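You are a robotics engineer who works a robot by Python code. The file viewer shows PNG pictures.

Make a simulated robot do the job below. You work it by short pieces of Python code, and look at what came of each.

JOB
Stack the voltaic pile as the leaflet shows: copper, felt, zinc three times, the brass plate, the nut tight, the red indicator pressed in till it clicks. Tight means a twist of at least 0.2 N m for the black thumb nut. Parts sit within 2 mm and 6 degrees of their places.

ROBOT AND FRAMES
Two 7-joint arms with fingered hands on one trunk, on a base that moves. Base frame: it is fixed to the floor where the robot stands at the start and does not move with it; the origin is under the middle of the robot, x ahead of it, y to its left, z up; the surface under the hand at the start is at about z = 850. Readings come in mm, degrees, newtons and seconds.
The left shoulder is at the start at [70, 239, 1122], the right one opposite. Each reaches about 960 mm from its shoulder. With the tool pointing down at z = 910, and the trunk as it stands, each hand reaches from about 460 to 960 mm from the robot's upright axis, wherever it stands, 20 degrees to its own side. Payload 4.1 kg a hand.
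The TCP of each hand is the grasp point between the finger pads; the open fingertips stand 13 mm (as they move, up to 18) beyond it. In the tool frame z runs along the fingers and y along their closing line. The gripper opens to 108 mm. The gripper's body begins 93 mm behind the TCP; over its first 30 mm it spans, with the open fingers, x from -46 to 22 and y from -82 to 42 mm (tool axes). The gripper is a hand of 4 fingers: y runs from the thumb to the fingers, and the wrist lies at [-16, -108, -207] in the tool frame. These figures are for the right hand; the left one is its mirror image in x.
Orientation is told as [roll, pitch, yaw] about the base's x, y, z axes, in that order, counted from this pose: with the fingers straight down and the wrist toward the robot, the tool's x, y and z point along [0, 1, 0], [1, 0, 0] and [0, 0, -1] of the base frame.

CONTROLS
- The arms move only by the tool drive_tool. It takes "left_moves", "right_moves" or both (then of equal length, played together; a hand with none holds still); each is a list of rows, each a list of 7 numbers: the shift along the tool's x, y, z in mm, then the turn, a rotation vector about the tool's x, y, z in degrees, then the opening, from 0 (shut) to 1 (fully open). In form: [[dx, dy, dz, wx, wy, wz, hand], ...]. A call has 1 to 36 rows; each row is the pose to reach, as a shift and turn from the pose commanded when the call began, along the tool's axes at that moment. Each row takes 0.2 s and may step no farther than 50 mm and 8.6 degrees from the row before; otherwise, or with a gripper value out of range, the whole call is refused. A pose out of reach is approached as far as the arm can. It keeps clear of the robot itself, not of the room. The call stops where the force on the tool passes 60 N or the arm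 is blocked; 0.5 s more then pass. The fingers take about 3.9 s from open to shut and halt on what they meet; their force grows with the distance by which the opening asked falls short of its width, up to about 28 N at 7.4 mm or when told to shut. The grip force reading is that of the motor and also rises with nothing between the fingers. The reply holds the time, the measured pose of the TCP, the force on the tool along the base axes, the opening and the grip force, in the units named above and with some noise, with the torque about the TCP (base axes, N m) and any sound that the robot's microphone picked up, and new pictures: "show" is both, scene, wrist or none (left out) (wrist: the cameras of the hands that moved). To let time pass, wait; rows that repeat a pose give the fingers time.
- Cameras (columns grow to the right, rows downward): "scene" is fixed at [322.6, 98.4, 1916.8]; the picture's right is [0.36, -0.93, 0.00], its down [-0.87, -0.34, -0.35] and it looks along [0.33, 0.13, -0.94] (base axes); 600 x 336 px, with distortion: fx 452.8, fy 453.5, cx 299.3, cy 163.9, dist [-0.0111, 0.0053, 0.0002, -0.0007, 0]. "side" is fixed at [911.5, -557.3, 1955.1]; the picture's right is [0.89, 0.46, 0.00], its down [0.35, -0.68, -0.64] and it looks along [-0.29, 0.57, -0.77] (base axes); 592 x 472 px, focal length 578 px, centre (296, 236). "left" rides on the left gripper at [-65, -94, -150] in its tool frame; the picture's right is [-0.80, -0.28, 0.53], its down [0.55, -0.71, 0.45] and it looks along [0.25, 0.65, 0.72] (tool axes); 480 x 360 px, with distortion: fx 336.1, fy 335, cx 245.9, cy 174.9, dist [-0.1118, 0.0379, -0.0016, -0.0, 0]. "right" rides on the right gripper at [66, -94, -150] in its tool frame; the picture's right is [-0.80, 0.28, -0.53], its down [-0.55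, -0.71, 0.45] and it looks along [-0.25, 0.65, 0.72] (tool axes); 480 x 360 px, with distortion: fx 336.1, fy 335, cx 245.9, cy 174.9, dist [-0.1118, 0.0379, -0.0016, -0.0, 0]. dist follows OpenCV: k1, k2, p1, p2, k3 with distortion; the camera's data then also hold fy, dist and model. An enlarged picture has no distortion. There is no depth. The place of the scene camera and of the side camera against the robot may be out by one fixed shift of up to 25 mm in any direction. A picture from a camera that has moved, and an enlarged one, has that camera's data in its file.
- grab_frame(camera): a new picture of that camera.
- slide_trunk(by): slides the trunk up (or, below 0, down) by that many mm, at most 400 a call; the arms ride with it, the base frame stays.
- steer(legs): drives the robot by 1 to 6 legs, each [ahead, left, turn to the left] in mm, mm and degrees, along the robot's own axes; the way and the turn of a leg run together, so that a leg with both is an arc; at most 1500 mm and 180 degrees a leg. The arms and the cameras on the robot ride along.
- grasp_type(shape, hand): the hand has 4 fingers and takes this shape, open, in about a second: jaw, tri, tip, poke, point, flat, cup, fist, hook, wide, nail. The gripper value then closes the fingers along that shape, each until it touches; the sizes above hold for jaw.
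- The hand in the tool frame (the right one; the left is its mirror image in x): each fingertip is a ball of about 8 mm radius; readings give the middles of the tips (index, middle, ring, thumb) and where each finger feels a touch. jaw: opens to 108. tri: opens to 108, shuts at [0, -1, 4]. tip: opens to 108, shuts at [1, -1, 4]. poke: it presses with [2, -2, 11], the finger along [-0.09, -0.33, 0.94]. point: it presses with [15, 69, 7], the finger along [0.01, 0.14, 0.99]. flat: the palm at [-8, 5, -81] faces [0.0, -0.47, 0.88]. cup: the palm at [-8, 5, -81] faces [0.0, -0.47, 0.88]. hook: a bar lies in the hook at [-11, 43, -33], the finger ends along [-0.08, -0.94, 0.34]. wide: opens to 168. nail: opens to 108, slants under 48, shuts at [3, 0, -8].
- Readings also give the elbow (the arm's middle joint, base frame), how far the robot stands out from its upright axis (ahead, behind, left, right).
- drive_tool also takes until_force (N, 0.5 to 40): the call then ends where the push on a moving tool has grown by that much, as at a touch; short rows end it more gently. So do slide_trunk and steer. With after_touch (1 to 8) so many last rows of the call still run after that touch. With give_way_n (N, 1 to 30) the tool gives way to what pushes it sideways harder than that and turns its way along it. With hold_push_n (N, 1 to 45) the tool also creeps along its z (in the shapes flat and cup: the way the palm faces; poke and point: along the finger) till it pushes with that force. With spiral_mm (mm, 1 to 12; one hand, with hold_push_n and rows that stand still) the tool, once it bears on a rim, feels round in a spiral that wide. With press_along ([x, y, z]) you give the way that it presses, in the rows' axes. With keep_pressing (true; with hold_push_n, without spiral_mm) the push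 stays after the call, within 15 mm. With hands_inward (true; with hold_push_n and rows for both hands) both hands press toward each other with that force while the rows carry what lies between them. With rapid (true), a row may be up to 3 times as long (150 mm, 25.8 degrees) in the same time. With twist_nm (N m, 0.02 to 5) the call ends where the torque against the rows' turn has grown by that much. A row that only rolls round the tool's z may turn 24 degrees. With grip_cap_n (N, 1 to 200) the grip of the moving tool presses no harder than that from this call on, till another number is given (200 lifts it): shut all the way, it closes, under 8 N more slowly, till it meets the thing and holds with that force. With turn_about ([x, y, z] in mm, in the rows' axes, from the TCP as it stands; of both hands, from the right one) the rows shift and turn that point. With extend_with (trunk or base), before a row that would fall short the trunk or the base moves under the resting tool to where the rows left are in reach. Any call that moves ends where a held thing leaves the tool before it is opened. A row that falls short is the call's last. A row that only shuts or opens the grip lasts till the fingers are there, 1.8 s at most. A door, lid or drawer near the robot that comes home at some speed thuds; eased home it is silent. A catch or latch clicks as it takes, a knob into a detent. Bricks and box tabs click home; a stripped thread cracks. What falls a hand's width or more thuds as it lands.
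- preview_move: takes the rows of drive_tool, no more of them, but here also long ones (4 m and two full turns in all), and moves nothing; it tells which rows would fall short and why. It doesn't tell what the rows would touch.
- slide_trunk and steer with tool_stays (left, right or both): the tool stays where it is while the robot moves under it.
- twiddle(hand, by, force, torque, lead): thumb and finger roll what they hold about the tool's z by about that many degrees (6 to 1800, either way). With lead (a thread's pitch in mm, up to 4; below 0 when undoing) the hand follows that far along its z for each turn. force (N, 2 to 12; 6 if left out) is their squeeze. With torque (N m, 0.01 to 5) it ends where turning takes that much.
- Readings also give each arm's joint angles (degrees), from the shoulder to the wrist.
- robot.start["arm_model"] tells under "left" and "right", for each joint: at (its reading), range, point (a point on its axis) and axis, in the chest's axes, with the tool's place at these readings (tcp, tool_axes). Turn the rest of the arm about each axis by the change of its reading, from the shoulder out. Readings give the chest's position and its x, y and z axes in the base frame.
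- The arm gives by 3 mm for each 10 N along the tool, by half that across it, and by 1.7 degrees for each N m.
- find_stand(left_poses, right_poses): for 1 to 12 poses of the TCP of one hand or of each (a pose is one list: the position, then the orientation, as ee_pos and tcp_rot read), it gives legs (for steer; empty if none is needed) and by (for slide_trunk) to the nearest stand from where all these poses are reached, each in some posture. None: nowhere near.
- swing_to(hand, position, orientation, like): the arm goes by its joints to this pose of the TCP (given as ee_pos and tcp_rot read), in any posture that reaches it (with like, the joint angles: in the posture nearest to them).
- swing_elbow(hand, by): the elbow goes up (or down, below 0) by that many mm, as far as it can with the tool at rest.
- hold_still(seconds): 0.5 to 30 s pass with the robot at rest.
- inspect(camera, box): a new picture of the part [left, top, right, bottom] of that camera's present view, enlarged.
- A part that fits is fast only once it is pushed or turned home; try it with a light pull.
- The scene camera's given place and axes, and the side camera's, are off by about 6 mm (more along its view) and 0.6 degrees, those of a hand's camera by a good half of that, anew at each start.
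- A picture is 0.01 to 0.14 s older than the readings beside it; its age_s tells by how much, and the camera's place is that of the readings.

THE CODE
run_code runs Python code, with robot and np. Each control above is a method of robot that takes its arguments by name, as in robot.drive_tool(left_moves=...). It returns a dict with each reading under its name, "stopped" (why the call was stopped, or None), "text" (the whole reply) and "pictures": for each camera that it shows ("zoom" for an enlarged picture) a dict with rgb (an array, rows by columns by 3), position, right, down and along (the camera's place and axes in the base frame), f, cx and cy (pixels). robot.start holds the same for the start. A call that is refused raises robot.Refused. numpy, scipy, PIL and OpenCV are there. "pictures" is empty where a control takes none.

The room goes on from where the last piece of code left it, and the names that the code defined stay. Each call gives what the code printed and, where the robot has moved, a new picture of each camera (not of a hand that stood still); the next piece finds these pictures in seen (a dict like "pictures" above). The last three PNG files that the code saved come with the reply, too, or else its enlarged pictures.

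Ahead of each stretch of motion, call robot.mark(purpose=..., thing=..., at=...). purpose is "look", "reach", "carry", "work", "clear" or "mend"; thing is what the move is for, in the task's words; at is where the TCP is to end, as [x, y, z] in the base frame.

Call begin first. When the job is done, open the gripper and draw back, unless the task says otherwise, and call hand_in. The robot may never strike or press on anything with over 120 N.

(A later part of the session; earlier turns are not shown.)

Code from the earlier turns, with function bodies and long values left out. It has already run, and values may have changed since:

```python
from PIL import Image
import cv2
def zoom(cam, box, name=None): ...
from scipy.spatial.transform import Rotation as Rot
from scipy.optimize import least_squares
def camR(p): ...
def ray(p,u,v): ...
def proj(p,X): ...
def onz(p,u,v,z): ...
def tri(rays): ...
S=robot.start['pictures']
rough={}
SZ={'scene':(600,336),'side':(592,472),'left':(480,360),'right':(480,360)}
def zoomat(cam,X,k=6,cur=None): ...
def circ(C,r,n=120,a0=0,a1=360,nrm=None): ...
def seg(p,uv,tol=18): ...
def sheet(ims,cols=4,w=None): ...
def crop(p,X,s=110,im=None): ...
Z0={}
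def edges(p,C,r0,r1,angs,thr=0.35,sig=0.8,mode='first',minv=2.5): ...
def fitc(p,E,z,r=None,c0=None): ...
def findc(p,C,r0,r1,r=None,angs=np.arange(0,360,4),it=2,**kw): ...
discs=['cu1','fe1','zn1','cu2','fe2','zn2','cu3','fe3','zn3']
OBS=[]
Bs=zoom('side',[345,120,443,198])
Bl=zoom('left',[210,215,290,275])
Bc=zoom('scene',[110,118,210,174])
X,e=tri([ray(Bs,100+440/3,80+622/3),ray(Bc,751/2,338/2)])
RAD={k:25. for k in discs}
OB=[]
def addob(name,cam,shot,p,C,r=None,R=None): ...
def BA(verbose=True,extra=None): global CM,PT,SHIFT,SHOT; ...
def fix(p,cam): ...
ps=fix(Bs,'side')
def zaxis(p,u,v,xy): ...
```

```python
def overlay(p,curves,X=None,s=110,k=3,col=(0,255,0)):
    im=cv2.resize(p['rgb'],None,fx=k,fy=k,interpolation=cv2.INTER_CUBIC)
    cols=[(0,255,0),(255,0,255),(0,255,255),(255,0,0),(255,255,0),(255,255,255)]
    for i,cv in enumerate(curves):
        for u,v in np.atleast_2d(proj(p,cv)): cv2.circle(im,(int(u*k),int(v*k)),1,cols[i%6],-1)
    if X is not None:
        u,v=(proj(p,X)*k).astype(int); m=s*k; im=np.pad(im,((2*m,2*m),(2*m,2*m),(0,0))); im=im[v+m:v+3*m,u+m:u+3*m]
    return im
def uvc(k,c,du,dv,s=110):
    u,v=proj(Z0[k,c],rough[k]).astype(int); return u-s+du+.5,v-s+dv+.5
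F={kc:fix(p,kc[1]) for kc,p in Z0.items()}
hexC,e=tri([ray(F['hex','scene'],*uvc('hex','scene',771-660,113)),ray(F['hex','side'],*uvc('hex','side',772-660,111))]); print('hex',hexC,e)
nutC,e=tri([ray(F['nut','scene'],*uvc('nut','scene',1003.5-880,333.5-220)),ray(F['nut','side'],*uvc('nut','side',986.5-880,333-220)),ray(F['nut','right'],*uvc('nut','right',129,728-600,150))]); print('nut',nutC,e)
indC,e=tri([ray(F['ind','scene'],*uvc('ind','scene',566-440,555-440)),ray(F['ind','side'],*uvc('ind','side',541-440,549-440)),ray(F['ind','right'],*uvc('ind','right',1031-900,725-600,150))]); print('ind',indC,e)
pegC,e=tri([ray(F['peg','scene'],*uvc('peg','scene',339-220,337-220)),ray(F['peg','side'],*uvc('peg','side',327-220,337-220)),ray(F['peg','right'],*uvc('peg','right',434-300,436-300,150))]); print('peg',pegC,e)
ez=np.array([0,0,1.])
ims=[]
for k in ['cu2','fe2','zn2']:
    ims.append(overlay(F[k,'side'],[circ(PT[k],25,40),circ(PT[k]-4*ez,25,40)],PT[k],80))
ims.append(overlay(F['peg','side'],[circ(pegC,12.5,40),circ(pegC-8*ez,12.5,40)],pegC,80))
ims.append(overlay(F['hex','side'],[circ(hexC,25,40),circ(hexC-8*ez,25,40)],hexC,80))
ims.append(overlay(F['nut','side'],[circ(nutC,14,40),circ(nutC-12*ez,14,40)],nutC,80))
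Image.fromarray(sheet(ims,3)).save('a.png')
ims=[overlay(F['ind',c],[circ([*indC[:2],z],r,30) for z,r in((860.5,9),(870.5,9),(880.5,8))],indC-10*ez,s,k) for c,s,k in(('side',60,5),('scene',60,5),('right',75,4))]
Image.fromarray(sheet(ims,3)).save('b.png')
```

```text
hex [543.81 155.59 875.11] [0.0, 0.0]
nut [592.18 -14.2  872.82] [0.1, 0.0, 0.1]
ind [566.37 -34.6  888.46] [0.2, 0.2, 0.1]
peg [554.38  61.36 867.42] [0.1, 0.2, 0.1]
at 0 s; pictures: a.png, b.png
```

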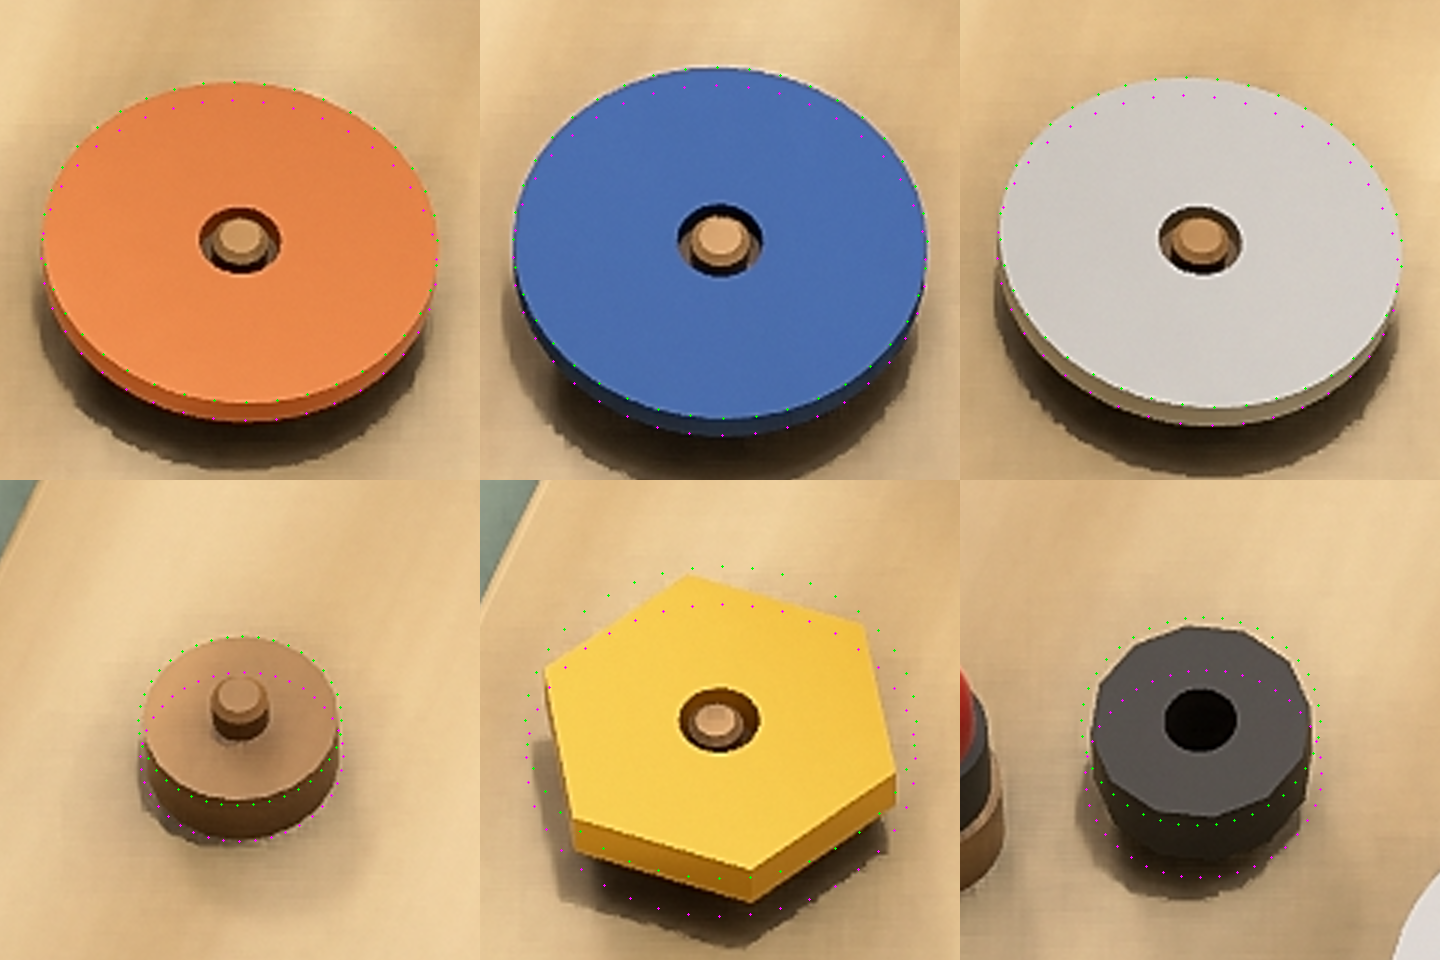

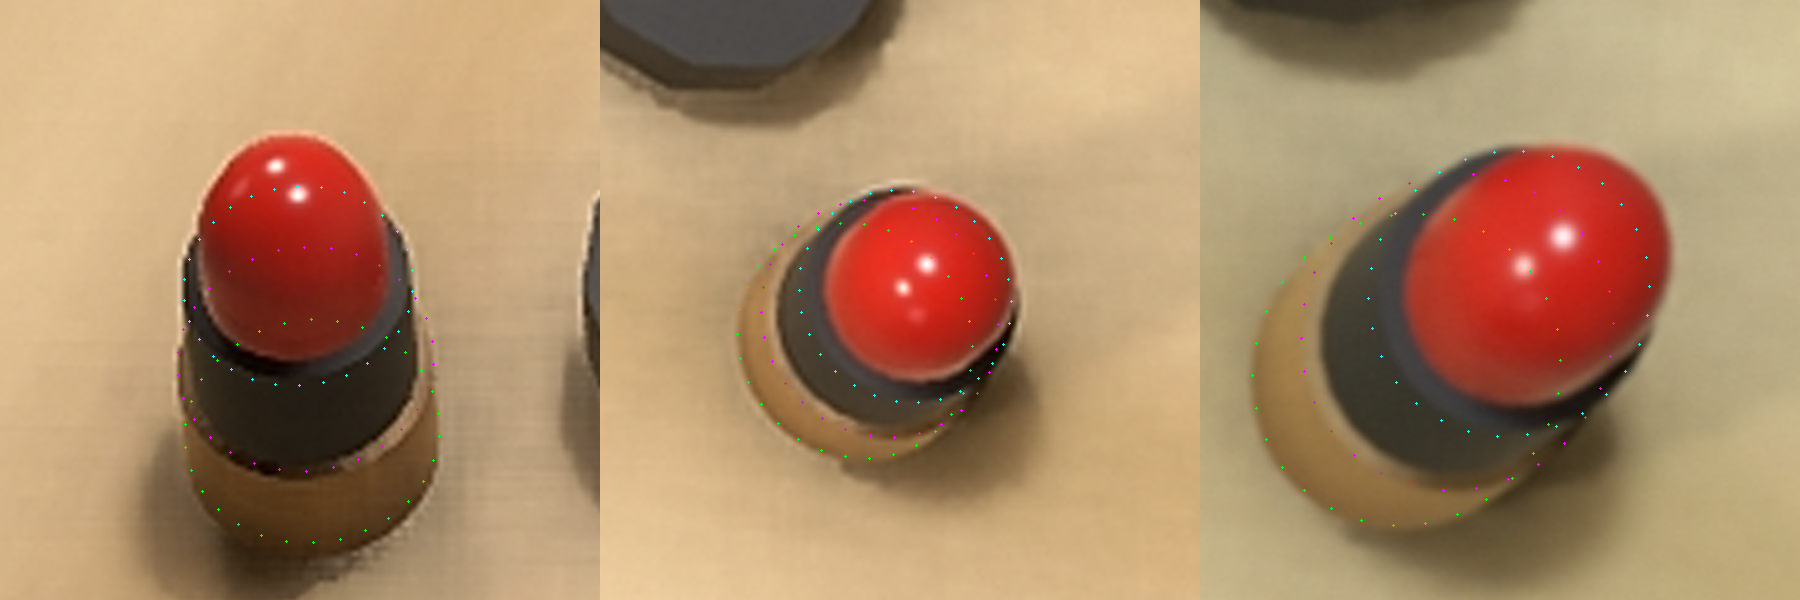

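```python
sd=fix(S['side'],'side')
for n,uv in (('bin',(216,85)),('bucket',(298,101)),('shelf',(332,102))): print(n,onz(sd,*uv,0))
zoom('side',[150,230,290,342],'a.png'); zoom('scene',[20,190,280,336],'b.png')
poses=[[*PT[k][:2],880,0,0,9] for k in ['cu1','fe1','fe3','zn3','collar']]+[[566,-34,885,0,0,9],[616,601,980,0,0,9],[616,601,940,0,0,50]]
r=robot.find_stand(right_poses=poses); print(r['text'])
r=robot.find_stand(right_poses=poses,left_poses=[[610,655,880,0,0,-50]]); print(r['text'])
print(proj(fix(S['scene'],'scene'),[[70,400,0],[170,300,0]]))
```

```text
bin [-713.33 1658.66    0.  ]
bucket [-241.44 1739.12   -0.  ]
shelf [ -74.04 1815.38    0.  ]
legs: [[75.0, 375.0, 0.0]]
by: 0.0
legs: [[75.0, 375.0, 0.0]]
by: 0.0
[[204.49 373.39]
 [238.91 357.12]]
at 0 s; pictures: scene, side, a.png, b.png
```

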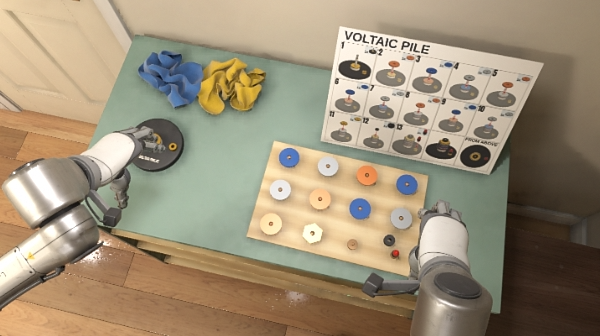

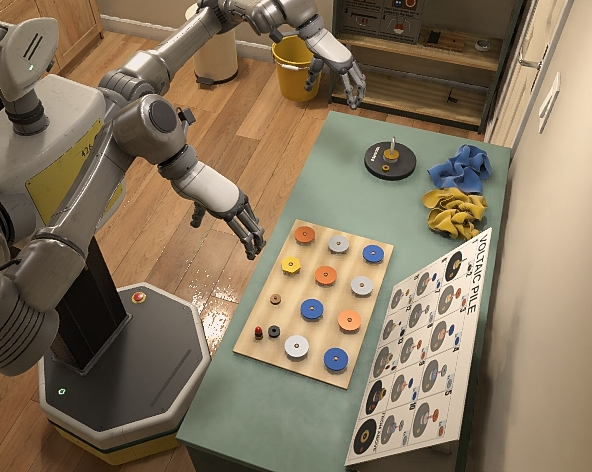

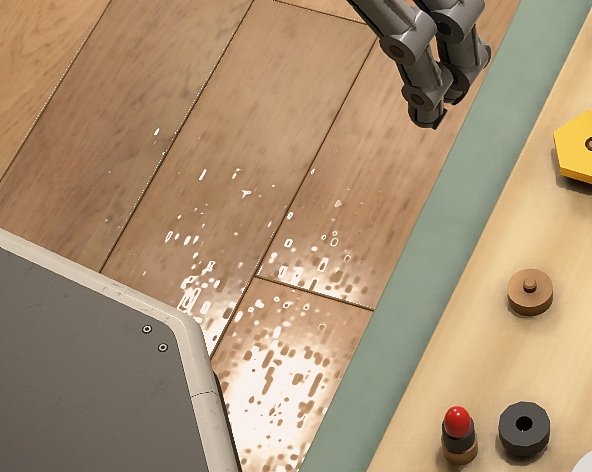

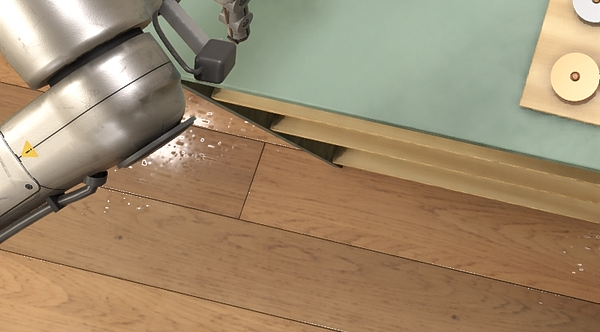

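```python
R0=np.array([[0,1,0],[1,0,0],[0,0,-1.]]).T
def Rrpy(rpy): return Rot.from_euler('xyz',rpy,degrees=True).as_matrix()@R0
def Ryaw(y): return Rrpy([0,0,y])
def rpy(R): return Rot.from_matrix(R@R0.T).as_euler('xyz',degrees=True)
def row(P0,Rc,P,R,g):
    return [*map(float,Rc.T@(np.array(P)-P0)),*map(float,Rot.from_matrix(Rc.T@R).as_rotvec(degrees=True)),float(g)]
P0=np.array(robot.start['right_ee_pos']); Rc=Rrpy(robot.start['right_tcp_rot'])
for off in ([0,350,0],[-30,300,0]):
  for yaw in (-5,10,30):
    pts=[[*PT[k][:2],880] for k in ['cu1','fe3']]+[[566,-34,885],[616,601,980],[616,601,890]]
    rows=[row(P0,Rc,np.array(p)-off,Ryaw(yaw),1) for p in pts]
    print(off,yaw,robot.preview_move(right_moves=rows)['text'])
```

```text
[0, 350, 0] -5 every row is in reach
right fingertips at the last pose, as now bent (base frame): [[677.0, 253.0, 887.0], [676.0, 234.0, 887.0], [674.0, 216.0, 891.0], [554.0, 248.0, 889.0]]
[0, 350, 0] 10 every row is in reach
right fingertips at the last pose, as now bent (base frame): [[673.0, 269.0, 887.0], [678.0, 250.0, 887.0], [681.0, 233.0, 891.0], [556.0, 232.0, 889.0]]
[0, 350, 0] 30 every row is in reach
right fingertips at the last pose, as now bent (base frame): [[663.0, 288.0, 887.0], [674.0, 272.0, 887.0], [683.0, 256.0, 891.0], [566.0, 213.0, 889.0]]
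[-30, 300, 0] -5 right hand would fall short: row 4, 5 (row 4: the arm would meet the robot's body; short by 8.0 mm and 0.0 degrees; no clear posture reaches the last pose from here; it does with the base 100.0 mm ahead and 0.0 to the left; it does with the tool turned by [15.0, -1.0, 0.0] degrees about the base axes; with extend_with the robot looks for a place from which the rows are in reach)
right fingertips at the last pose, as now bent (base frame): [[707.0, 303.0, 887.0], [706.0, 284.0, 887.0], [704.0, 266.0, 891.0], [584.0, 298.0, 889.0]]
[-30, 300, 0] 10 every row is in reach
right fingertips at the last pose, as now bent (base frame): [[703.0, 319.0, 887.0], [708.0, 300.0, 887.0], [711.0, 283.0, 891.0], [586.0, 282.0, 889.0]]
[-30, 300, 0] 30 every row is in reach
right fingertips at the last pose, as now bent (base frame): [[693.0, 338.0, 887.0], [704.0, 322.0, 887.0], [713.0, 306.0, 891.0], [596.0, 263.0, 889.0]]
at 0 s; pictures: scene, side
```

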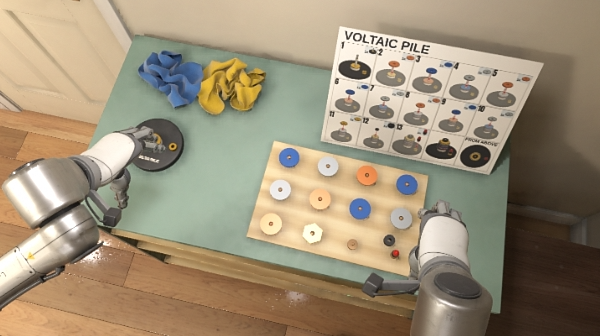

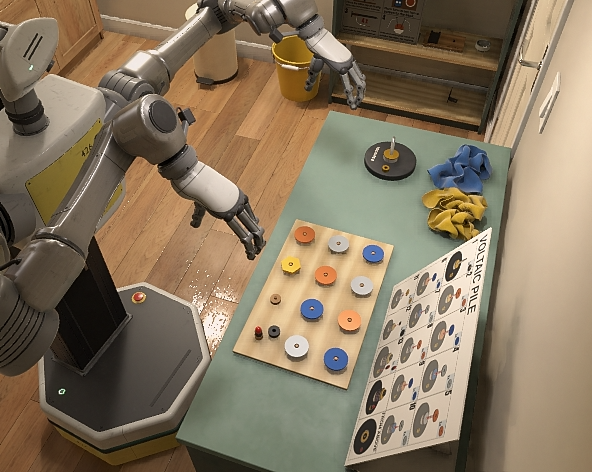

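```python
robot.mark(purpose='reach',thing='first copper disc',at=[534,340,1168])
r=robot.steer(legs=[[20,370,0]]); print(r['text'])
r=robot.grasp_type(shape='tri',hand='right'); print(r['text']); LAST=r
```

```text
t: 2.3
left_ee_pos: [505.5, 837.1, 1108.2]
left_tcp_rot: [-0.2, 0.2, -0.5]
left_ft_force: [0.1, -0.5, -0.6]
left_wrist_torque: [-0.03, -0.01, -0.01]
left_width: 107.6
left_finger_force: 0.0
left_shape: jaw
left_fingertips: [[-9.4, 60.6, 3.9], [9.9, 62.2, 3.5], [28.1, 62.0, 0.0], [7.1, -61.1, 2.5]]
left_joint angles: [-1.0, 93.3, 31.9, 128.0, 88.4, -83.5, 39.7]
left_elbow: [121.9, 986.4, 1159.9]
right_ee_pos: [535.5, 333.2, 1168.1]
right_tcp_rot: [-0.2, 0.0, -0.4]
right_ft_force: [-0.1, 0.3, -0.2]
right_wrist_torque: [-0.03, -0.03, 0.0]
right_width: 107.7
right_finger_force: 0.1
right_shape: jaw
right_fingertips: [[9.4, 60.7, 4.2], [-10.4, 61.9, 3.9], [-27.8, 61.9, -0.4], [-6.8, -60.3, 2.3]]
right_joint angles: [105.0, 51.6, -59.2, 129.6, 85.5, -101.3, 99.6]
right_elbow: [428.5, -21.6, 1302.4]
trunk travel left (down, up): [-629.0, 311.0]
robot x, y, heading: [25.3, 363.5, -0.6]
stands out: [596.0, 289.0, 699.0, 450.0]
chest position: [24.1, 371.3, 1122.2]
chest axes: [[1.0, -0.0073, -0.0029], [0.0073, 1.0, -0.0044], [0.0029, 0.0044, 1.0]]
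t: 3.2
left_ee_pos: [506.2, 835.1, 1109.2]
left_tcp_rot: [-0.1, 0.2, -0.5]
left_ft_force: [0.4, -0.7, 0.3]
left_wrist_torque: [0.01, -0.01, 0.0]
left_width: 107.6
left_finger_force: 0.0
left_shape: jaw
left_fingertips: [[-9.4, 60.6, 3.9], [9.9, 62.2, 3.5], [28.1, 62.0, 0.0], [7.1, -61.1, 2.5]]
left_joint angles: [-1.1, 93.0, 32.0, 127.8, 88.3, -83.5, 39.3]
left_elbow: [121.5, 984.4, 1156.8]
right_ee_pos: [534.4, 331.8, 1169.1]
right_tcp_rot: [0.0, 0.1, -0.4]
right_ft_force: [-0.4, -0.6, -0.4]
right_wrist_torque: [0.04, -0.02, 0.0]
right_width: 105.5
right_finger_force: 0.0
right_shape: tri
right_fingertips: [[10.0, 61.4, 3.6], [-10.4, 61.9, 3.9], [-26.9, -6.5, -57.5], [-6.8, -60.3, 2.3]]
right_joint angles: [105.1, 51.2, -59.3, 129.4, 85.4, -101.4, 99.7]
right_elbow: [425.4, -21.3, 1302.6]
trunk travel left (down, up): [-629.0, 311.0]
robot x, y, heading: [25.3, 363.5, -0.6]
stands out: [596.0, 289.0, 695.0, 451.0]
chest position: [24.8, 367.7, 1121.5]
chest axes: [[1.0, -0.0074, -0.003], [0.0074, 1.0, -0.0013], [0.003, 0.0012, 1.0]]
at 3 s; pictures: scene, right, left, side
```

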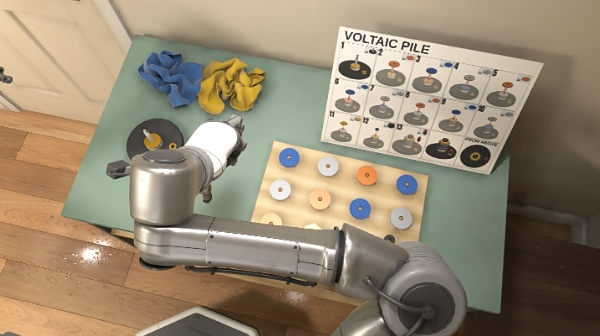

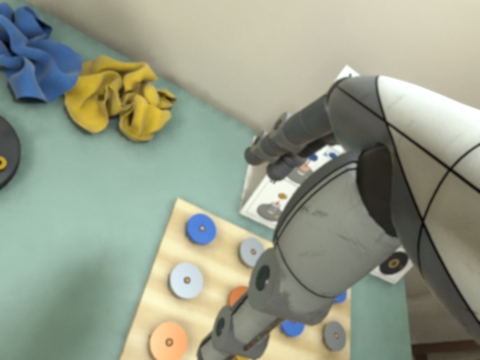

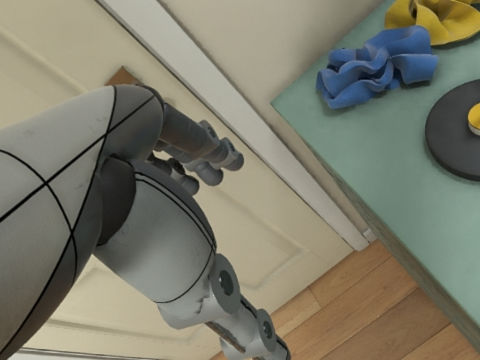

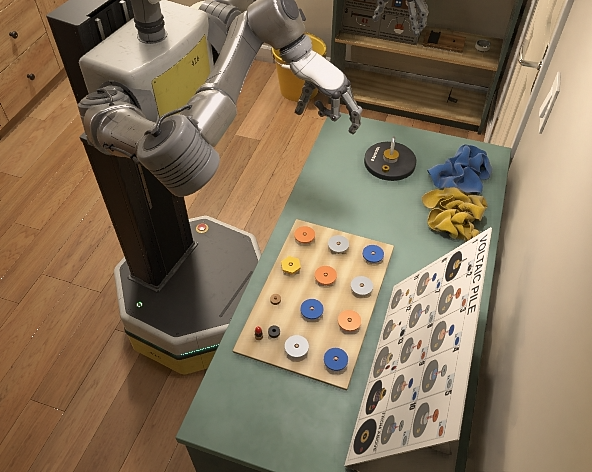

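```python
SHOTN=[0]
def grab(cam): return robot.grab_frame(camera=cam)['pictures'][cam]
def zfit(cam,X,R,cur=None,margin=1.35):
    cur=cur or grab(cam); cf=fix(cur,cam)
    uv=proj(cf,circ(X,R*margin,24)); W,H=SZ[cam]
    k=min(6,W/np.ptp(uv[:,0]),H/np.ptp(uv[:,1])); k=max(k,1.01)
    return zoomat(cam,X,k,cf)
def observe(cam,names,add=True,minfr=0.45):
    SHOTN[0]+=1; cur=grab(cam); W,H=SZ[cam]; ims=[]
    for k in names:
        u,v=proj(fix(cur,cam),PT[k])
        if not(0<u<W and 0<v<H): continue
        R=RAD[k]; p=zfit(cam,PT[k],R,cur); pf=fix(p,cam)
        try:
            C,r,E,fr=findc(pf,PT[k],R-min(6,R*.3),R+5,thr=0.2,r=R)
            C,r,E,fr=findc(pf,C,R-2,R+2,thr=0.2)
        except Exception as ex: print(k,'fail'); continue
        fr=len(E)/90
        print(k,cam,'dev',(C-PT[k])[:2],'r %.2f fr %.2f'%(r,fr))
        ims.append(overlay(pf,[np.array([onz(pf,u,v,C[2]) for u,v in E])],k=1))
        if add and fr>minfr:
            addob(k,cam,SHOTN[0],pf,C,r); OB[-1].update(pos=np.array(p['position']),R=camR(p))
            if fr<0.8: OB[-1]['sl']*=2; OB[-1]['sd']*=3
    return ims
observe('scene',['collar']); ims=observe('right',['cu1','zn1','fe1'])
Image.fromarray(sheet(ims,3)).save('a.png')
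MR=np.array([[-0.80,0.28,-0.53],[-0.55,-0.71,0.45],[-0.25,0.65,0.72]]).T
p=grab('right'); print(p['position'],camR(p), Rrpy(LAST['right_tcp_rot']).T@(p['position']-LAST['right_ee_pos']))
print(np.round(Rrpy(LAST['right_tcp_rot']).T@camR(p),4).tolist(), np.round(R0.T@camR(S['right']),4).tolist())
```

```text
collar scene dev [-0.05 -0.01] r 20.00 fr 0.92
cu1 right dev [ 0.37 -1.76] r 24.99 fr 0.81
zn1 right dev [ 0.31 -2.04] r 25.00 fr 1.00
fe1 right dev [ 0.17 -2.05] r 24.93 fr 1.00
[ 443.2  397.9 1319.2] [[ 0.28 -0.71  0.65]
 [-0.8  -0.54 -0.26]
 [ 0.53 -0.45 -0.72]] [  65.46  -91.92 -149.94]
[[-0.7969, -0.5495, -0.2508], [0.2828, -0.7063, 0.6489], [-0.5338, 0.4462, 0.7184]] [[-0.7972, -0.5506, -0.2477], [0.2854, -0.7052, 0.6491], [-0.532, 0.4467, 0.7193]]
at 3 s; pictures: a.png
```

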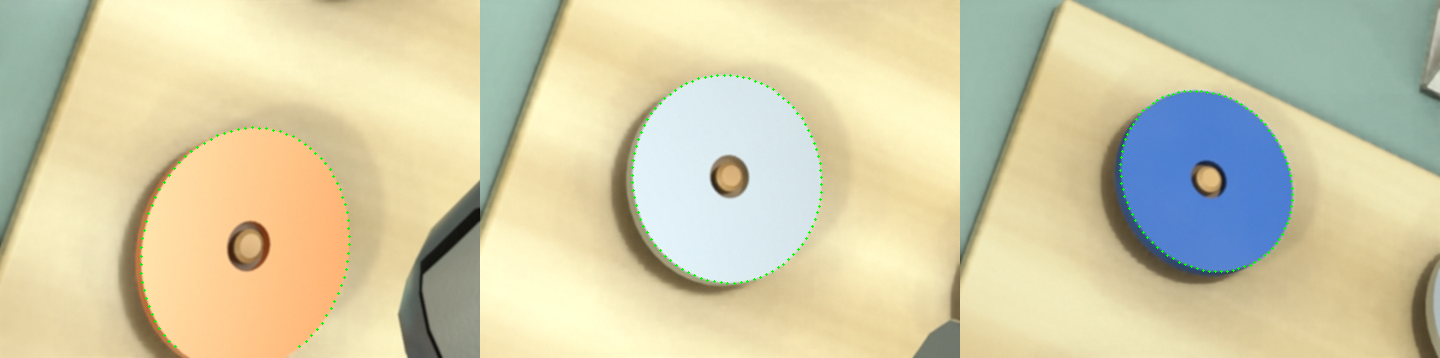

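```python
from scipy.spatial.transform import Slerp
CMD={h:[np.array(LAST[h+'_ee_pos'],float),Rrpy(LAST[h+'_tcp_rot']),1.0] for h in('left','right')}
LOG=[]
def brief(r,h='right'):
    keys=['ee_pos','tcp_rot','ft_force','wrist_torque','width','finger_force','fingertips']
    print('t',r['t'],'stopped:',r['stopped'],'|',' '.join(f"{k}={np.array(r[h+'_'+k]).tolist()}" for k in keys))
    std=set(robot.start.keys())
    ex={k:v for k,v in r.items() if k not in std}
    if ex: print('   extra',ex)
def pathrows(h,pts,R=None,g=None,vmax=45,acc=16,rad=30,gspan=(0,1),rspan=(0,1)):
    P0,Rc,g0=CMD[h]; R=Rc if R is None else R; g=g0 if g is None else g
    W=[P0]+[np.array(p,float) for p in pts]; Q=[W[0]]
    for i in range(1,len(W)-1):
        a,b,c=W[i-1],W[i],W[i+1]; la,lc=np.linalg.norm(a-b),np.linalg.norm(c-b)
        rr=rad[i-1] if np.ndim(rad) else rad
        A=b+(a-b)/la*min(rr,la/2); C=b+(c-b)/lc*min(rr,lc/2)
        Q+=[(1-t)**2*A+2*t*(1-t)*b+t*t*C for t in np.linspace(0,1,12)]
    Q=np.array(Q+[W[-1]]); s=np.r_[0,np.cumsum(np.linalg.norm(np.diff(Q,axis=0),axis=1))]; L=max(s[-1],1e-6)
    ang=np.degrees(Rot.from_matrix(Rc.T@R).magnitude())
    for n in range(1,37):
        st=np.minimum(vmax,acc*np.minimum(np.arange(1,n+1),np.arange(n,0,-1)-0.4))
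        if st.sum()>=L and ang*st.max()/st.sum()/(rspan[1]-rspan[0])<8.3: break
    fr=np.cumsum(st)/st.sum(); sl=Slerp([0,1],Rot.from_matrix([Rc,R])); rows=[]
    for f in fr:
        P=[np.interp(f*L,s,Q[:,i]) for i in range(3)]
        fg=np.clip((f-gspan[0])/(gspan[1]-gspan[0]),0,1); fR=np.clip((f-rspan[0])/(rspan[1]-rspan[0]),0,1)
        rows.append(row(P0,Rc,P,sl(fR).as_matrix(),g0+(g-g0)*fg))
    return rows,[W[-1],R,g]
def go(pts,R=None,g=None,h='right',opts={},pre=[],**kw):
    global LAST
    rows,end=pathrows(h,pts,R,g,**kw)
    r=robot.drive_tool(**{h+'_moves':pre+rows},**opts); LAST=r; LOG.append(r); brief(r,h)
    CMD[h]=end
    if r['stopped']: CMD[h][0]=np.array(r[h+'_ee_pos'],float)
    return r
def grip(g,h='right',n=1,**opts):
    global LAST
    r=robot.drive_tool(**{h+'_moves':[[0,0,0,0,0,0,g]]*n},**opts); LAST=r; LOG.append(r); CMD[h][2]=g; brief(r,h); return r
YAW=20; RW=Ryaw(YAW)
T=PT['cu1']+[0.3,-1.5,35]
robot.mark(purpose='reach',thing='first copper disc',at=[T[0],T[1],880])
r=go([T],RW,68/108,gspan=(0,0.5))
ims=observe('right',['cu1','zn1','fe1','cu2','zn2'])
Image.fromarray(sheet(ims,3)).save('a.png')
p=grab('right'); print(p['position'], Rrpy(LAST['right_tcp_rot']).T@(p['position']-LAST['right_ee_pos']),T)
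```

```text
t 6.3 stopped: None | ee_pos=[531.6, 250.5, 908.5] tcp_rot=[-0.2, 0.1, 19.9] ft_force=[-0.2, -0.3, -0.4] wrist_torque=[0.01, -0.02, 0.0] width=67.0 finger_force=0.1 fingertips=[[9.4, 42.3, 4.0], [-9.9, 40.8, 3.8], [-27.4, -7.9, -59.3], [-4.0, -42.4, 3.4]]
   extra {"right joints allow a turn about the tool's z of": [80.0, -250.0]}
cu1 right dev [-1.6  -1.27] r 24.79 fr 0.81
zn1 right dev [-3.35  3.03] r 23.92 fr 0.28
fe1 right dev [-0.45 -8.73] r 24.59 fr 0.13
cu2 right dev [-8.93 -1.52] r 24.01 fr 0.09
zn2 right dev [ 15.6  -12.83] r 25.01 fr 0.03
[ 421.4  280.  1057.4] [  64.73  -93.84 -148.96] [530.81 251.45 907.56]
at 6 s; pictures: scene, right, side, a.png
```

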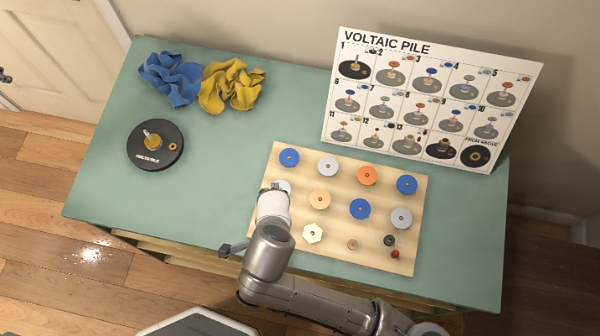

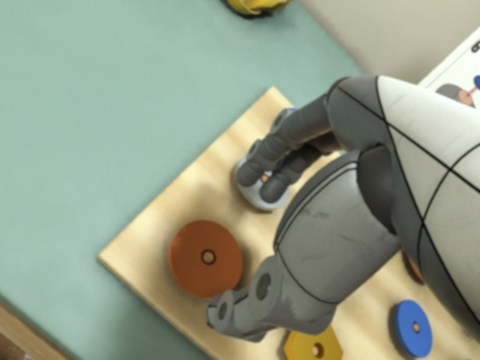

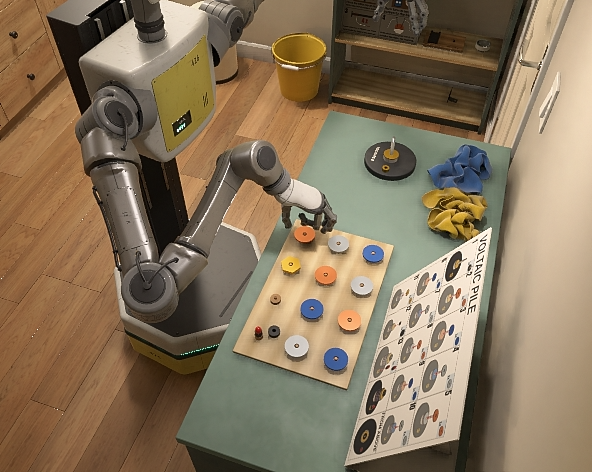

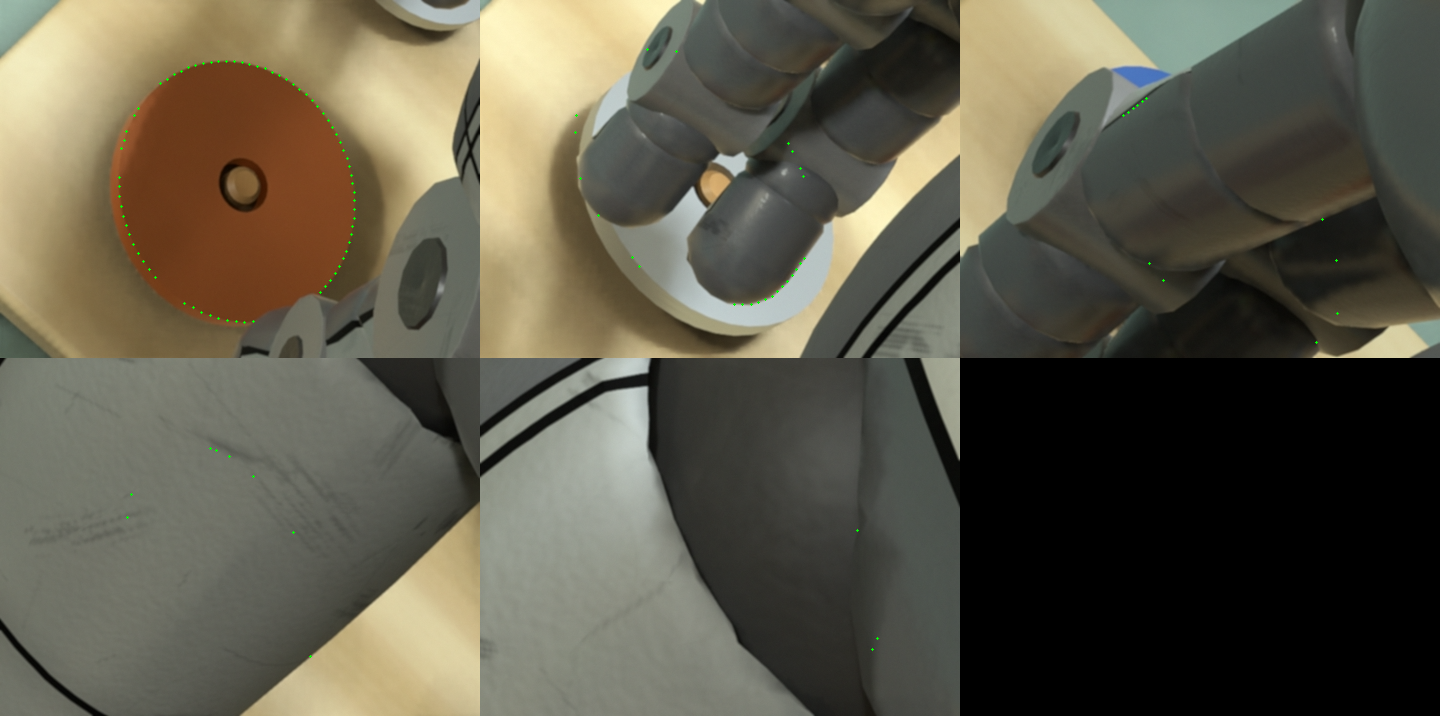

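```python
SHOTN[0]-=1
ims=observe('right',['fe2'])
BA()
def sph(p,C,r,n=40):
    d=C-p['position']; return circ(C,r,n,nrm=d)
def tips(r,h='right'):
    return np.array(r[h+'_ee_pos'])+np.array(r[h+'_fingertips'])@Rrpy(r[h+'_tcp_rot']).T
tp=tips(LAST); print(tp)
pa=fix(zoomat('side',np.array(LAST['right_ee_pos']),cur=fix(S['side'],'side')),'side')
Image.fromarray(overlay(pa,[sph(pa,t,8) for t in tp],np.array(LAST['right_ee_pos']),170,3)).save('a.png')
cur=fix(grab('right'),'right')
pb=fix(zoomat('right',(tp[0]+tp[1])/2,5,cur),'right'); pc=fix(zoomat('right',tp[3],5,cur),'right')
Image.fromarray(sheet([overlay(q,[sph(q,t,8) for t in tp],k=2) for q in (pb,pc)],2)).save('b.png')
```

```text
fe2 right dev [-2.63  0.32] r 24.72 fr 0.98
cost 11.876063378071258 203
collar [615.6  599.1  883.21]
cu1 [529.78 250.95 871.92]
cu2 [626.07 165.05 872.1 ]
cu3 [722.24  80.22 872.09]
fe1 [698.5  271.71 872.08]
fe2 [637.91  69.79 872.  ]
fe3 [734.18 -16.08 872.08]
sock [620.82 547.37 879.23]
zn1 [614.15 261.33 872.09]
zn2 [710.43 175.48 872.1 ]
zn3 [649.81 -26.49 872.12]
scene [ 1.16 -0.21  0.3   0.01 -0.2   0.14]
side [ 0.43 -0.2   3.43 -0.09 -0.01  0.08]
left [-0.02 -0.41 -0.43 -0.05  0.13 -0.19]
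right [ 0.76  0.62  0.67 -0.27  0.19 -0.05]
shift [  7.57   2.55 -16.86]
('left', 0) [-0.   -0.01 -0.   -0.    0.01 -0.01]
('right', 0) [ 0.14  0.21  0.13 -0.06  0.08 -0.02]
('right', 2) [-0.28 -0.02 -0.01  0.02 -0.1   0.03]
('right', 3) [ 0.13 -0.16 -0.11  0.02  0.03 -0.01]
[[568.17 273.72 904.39]
 [573.33 255.06 904.66]
 [533.53 222.28 967.91]
 [493.09 232.29 905.19]]
at 6 s; pictures: a.png, b.png
```

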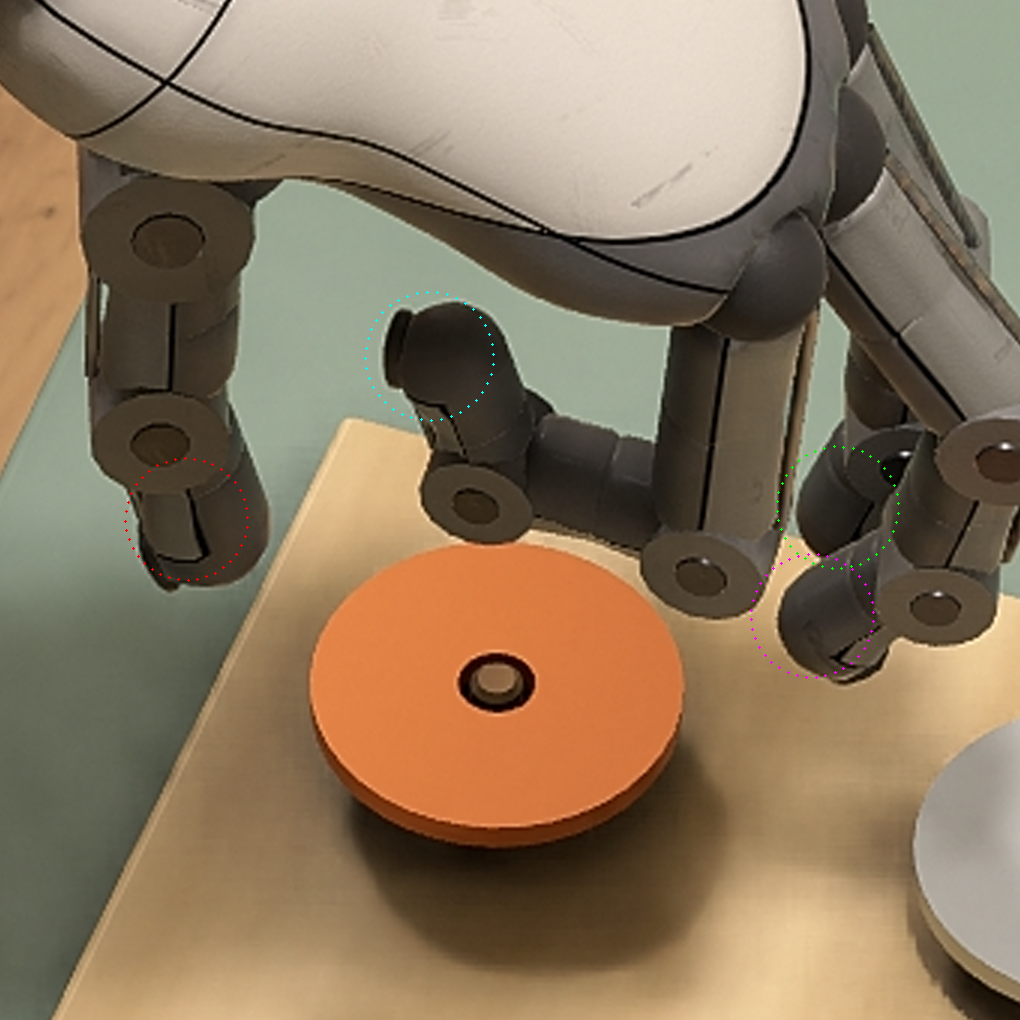

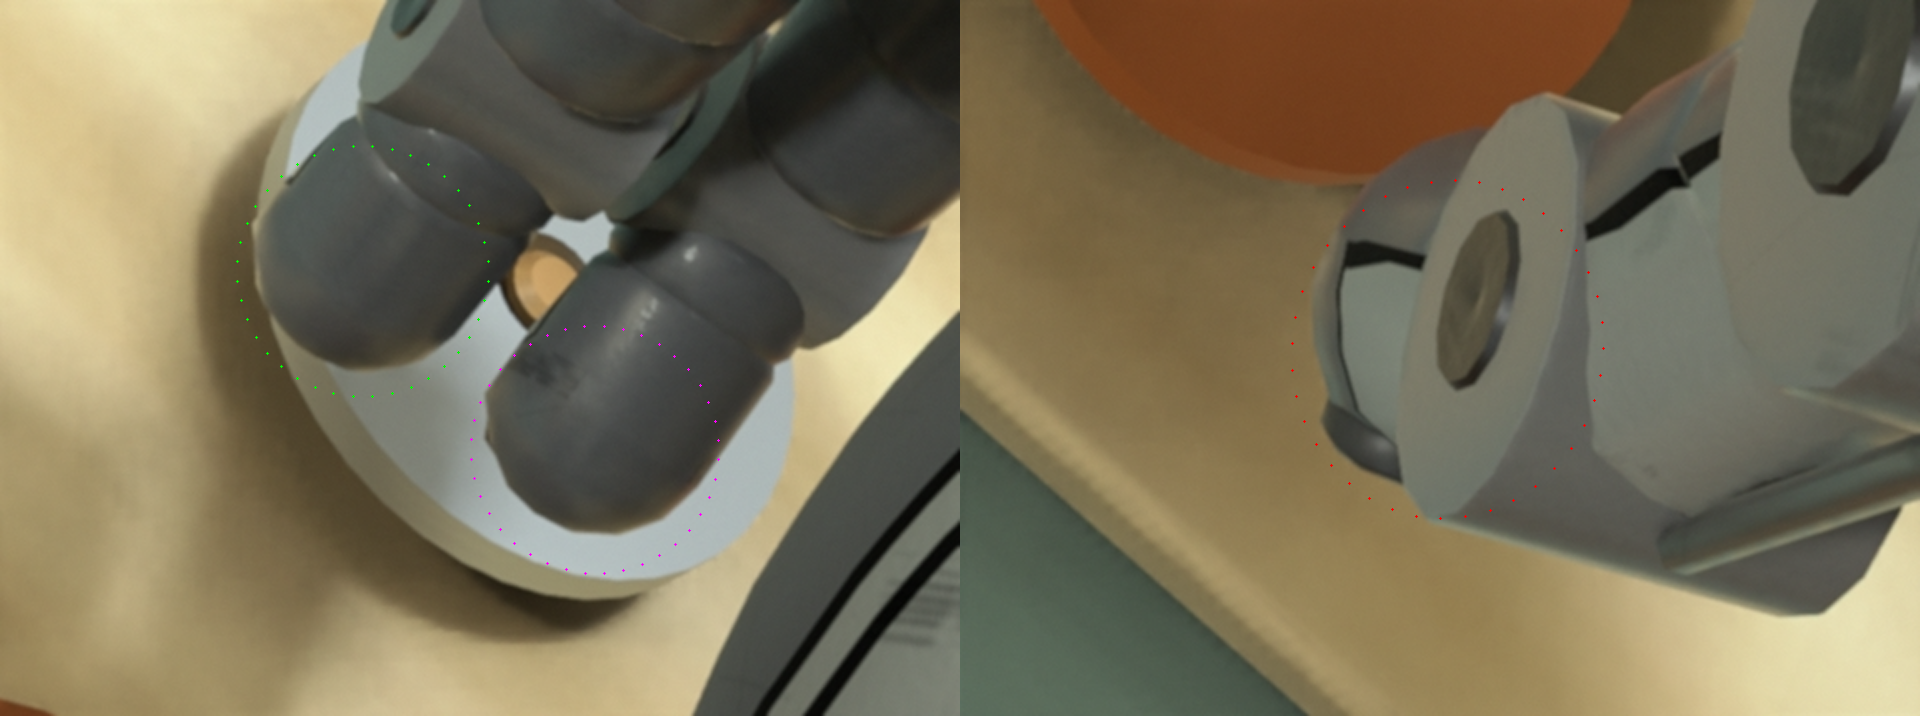

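```python
u0,v0=(proj(pa,np.array(LAST['right_ee_pos']))*3).astype(int)-510
for i,a,(q,b) in ((0,(852,503),(pb,(364,256))),(1,(833,620),(pb,(602,418))),(3,(208,525),(pc,(1462-960,330)))):
    X,e=tri([ray(pa,(u0+a[0])/3,(v0+a[1])/3),ray(q,b[0]/2,b[1]/2)]); print(i,X,e,X-tp[i], RW.T@(X-tp[i]))
print(RW.T@(cur['position']-LAST['right_ee_pos']), np.round(RW.T@camR(grab('right')),4).tolist())
```

```text
0 [569.36 274.76 904.54] [0.5, 0.5] [1.19 1.04 0.15] [ 0.57  1.47 -0.15]
1 [575.92 256.06 904.38] [0.1, 0.1] [ 2.59  1.   -0.28] [0.05 2.77 0.28]
3 [495.18 232.57 904.65] [0.9, 0.9] [ 2.09  0.28 -0.54] [-0.45  2.06  0.54]
[  64.3   -93.25 -148.55] [[-0.796, -0.5513, -0.2499], [0.2853, -0.7058, 0.6483], [-0.5339, 0.4448, 0.7192]]
at 6 s; pictures: none, as the robot has not moved
```

```python
CT=np.array([64.25,-95.35,-148.75]); CR=Rrpy([-0.1,0.05,19.95]).T@camR(cur)
TCPtrue=np.array([533.6,251.3,908.3]); CT=Rrpy([-0.1,0.05,19.95]).T@(cur['position']-TCPtrue); print(CT)
def tcam(p):
    p=dict(p); p['position']=CT.copy(); p['right'],p['down'],p['along']=CR.T; return p
RAW=grab('right')
def tzoom(X,R,margin=1.3):
    cf=tcam(RAW); uv=proj(cf,circ(X,R*margin,24)); k=max(1.01,min(6,480/np.ptp(uv[:,0]),360/np.ptp(uv[:,1])))
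    p=zoomat('right',np.array(X,float),k,cf); return tcam(p),p
def tdisc(X,R=25,rh=5.13,pr=True):
    "disc top face in the tool frame"
    p,raw=tzoom(X,R)
    C,r,E,fr=findc(p,X,R-6,R+5,thr=0.2,r=R); C,r,E,fr=findc(p,C,R-2,R+2,thr=0.2)
    Ch,r2,Eh,frh=findc(p,C,rh+3,rh-1.5,thr=0.3)
    Cz=CT+(C-CT)*R/r
    if pr: print('rim',C,'r %.2f n %d'%(r,len(E)),'by size',Cz,'| hole',Ch,'r %.2f n %d'%(r2,len(Eh)))
    im=overlay(p,[np.array([onz(p,u,v,C[2]) for u,v in e]) for e in (E,Eh)],k=2)
    return C,Cz,Ch,im
C,Cz,Ch,im=tdisc(np.array([0,-3,36.3]))
HOLD=np.array([-0.3,0.4,1.5])
T=CMD['right'][0]+RW@(C-HOLD); print(T)
r=go([T+[0,0,15],T],opts=dict(until_force=4),vmax=10,acc=6,rad=8)
if not r['stopped']:
    r=grip(40/108,n=2,grip_cap_n=12); print(r['text'])
    C,Cz,Ch,im=tdisc(HOLD); Image.fromarray(im).save('a.png')
    pa=fix(zoomat('side',PT['cu1'],cur=fix(S['side'],'side')),'side')
    Image.fromarray(overlay(pa,[circ(PT['cu1'],25,40)],PT['cu1'],140,3)).save('b.png')
```

```text
[  63.89  -95.59 -148.78]
rim [ 1.22 -4.05 36.3 ] r 24.93 n 71 by size [ 1.05 -3.8  36.79] | hole [ 1.24 -4.01 36.3 ] r 5.15 n 90
[526.11 251.36 872.76]
t 8.3 stopped: None | ee_pos=[527.6, 250.8, 874.3] tcp_rot=[-0.2, 0.2, 19.9] ft_force=[0.1, 0.1, 0.0] wrist_torque=[0.0, 0.01, 0.02] width=67.0 finger_force=0.1 fingertips=[[9.4, 42.3, 4.0], [-9.9, 40.8, 3.8], [-27.4, -7.9, -59.3], [-4.0, -42.4, 3.4]]
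   extra {"right joints allow a turn about the tool's z of": [80.0, -250.0]}
t 9.8 stopped: None | ee_pos=[527.4, 249.7, 875.1] tcp_rot=[-0.2, 0.1, 19.9] ft_force=[0.3, 0.0, 0.3] wrist_torque=[0.0, 0.01, 0.05] width=42.8 finger_force=11.5 fingertips=[[10.3, 30.0, 3.7], [-9.8, 28.7, 4.3], [-27.5, -6.7, -68.3], [-2.1, -28.8, 2.9]]
   extra {'left_mean force': [0.13, 0.06, -0.1], 'right_mean force': [-0.14, -0.13, 0.29], 'right_touch': [[8.1, 25.3, 3.8], [-8.2, 24.2, 3.7], None, [-0.6, -23.0, 4.0]], "right joints allow a turn about the tool's z of": [80.0, -250.0]}
t: 9.8
left_ee_pos: [506.2, 835.5, 1109.0]
left_tcp_rot: [-0.1, 0.2, -0.5]
left_ft_force: [-0.2, 0.1, -0.6]
left_mean force: [0.13, 0.06, -0.1]
left_wrist_torque: [0.02, 0.0, -0.02]
left_width: 107.6
left_finger_force: 0.0
left_shape: jaw
left_fingertips: [[-9.4, 60.6, 3.9], [9.9, 62.2, 3.5], [28.1, 62.0, 0.0], [7.1, -61.1, 2.5]]
left_joint angles: [-1.0, 92.8, 31.8, 127.8, 88.1, -83.6, 39.3]
left_elbow: [121.0, 987.4, 1158.4]
right_ee_pos: [527.4, 249.7, 875.1]
right_tcp_rot: [-0.2, 0.1, 19.9]
right_ft_force: [0.3, 0.0, 0.3]
right_mean force: [-0.14, -0.13, 0.29]
right_wrist_torque: [0.0, 0.01, 0.05]
right_width: 42.8
right_finger_force: 11.5
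right_shape: tri
right_fingertips: [[10.3, 30.0, 3.7], [-9.8, 28.7, 4.3], [-27.5, -6.7, -68.3], [-2.1, -28.8, 2.9]]
right_touch: [[8.1, 25.3, 3.8], [-8.2, 24.2, 3.7], -, [-0.6, -23.0, 4.0]]
right_joint angles: [46.2, 50.6, -55.3, 142.8, 35.5, -91.1, 67.3]
right_elbow: [357.0, -119.9, 978.2]
right joints allow a turn about the tool's z of: [80.0, -250.0]
trunk travel left (down, up): [-629.0, 311.0]
robot x, y, heading: [25.3, 363.5, -0.6]
stands out: [578.0, 289.0, 695.0, 556.0]
chest position: [24.5, 366.9, 1122.4]
chest axes: [[1.0, -0.0073, -0.0028], [0.0073, 1.0, -0.0011], [0.0028, 0.001, 1.0]]
rim [0.89 0.51 1.5 ] r 24.95 n 39 by size [0.77 0.7  1.79] | hole [1.11 0.66 1.5 ] r 5.15 n 88
at 10 s; pictures: scene, right, side, a.png, b.png
```

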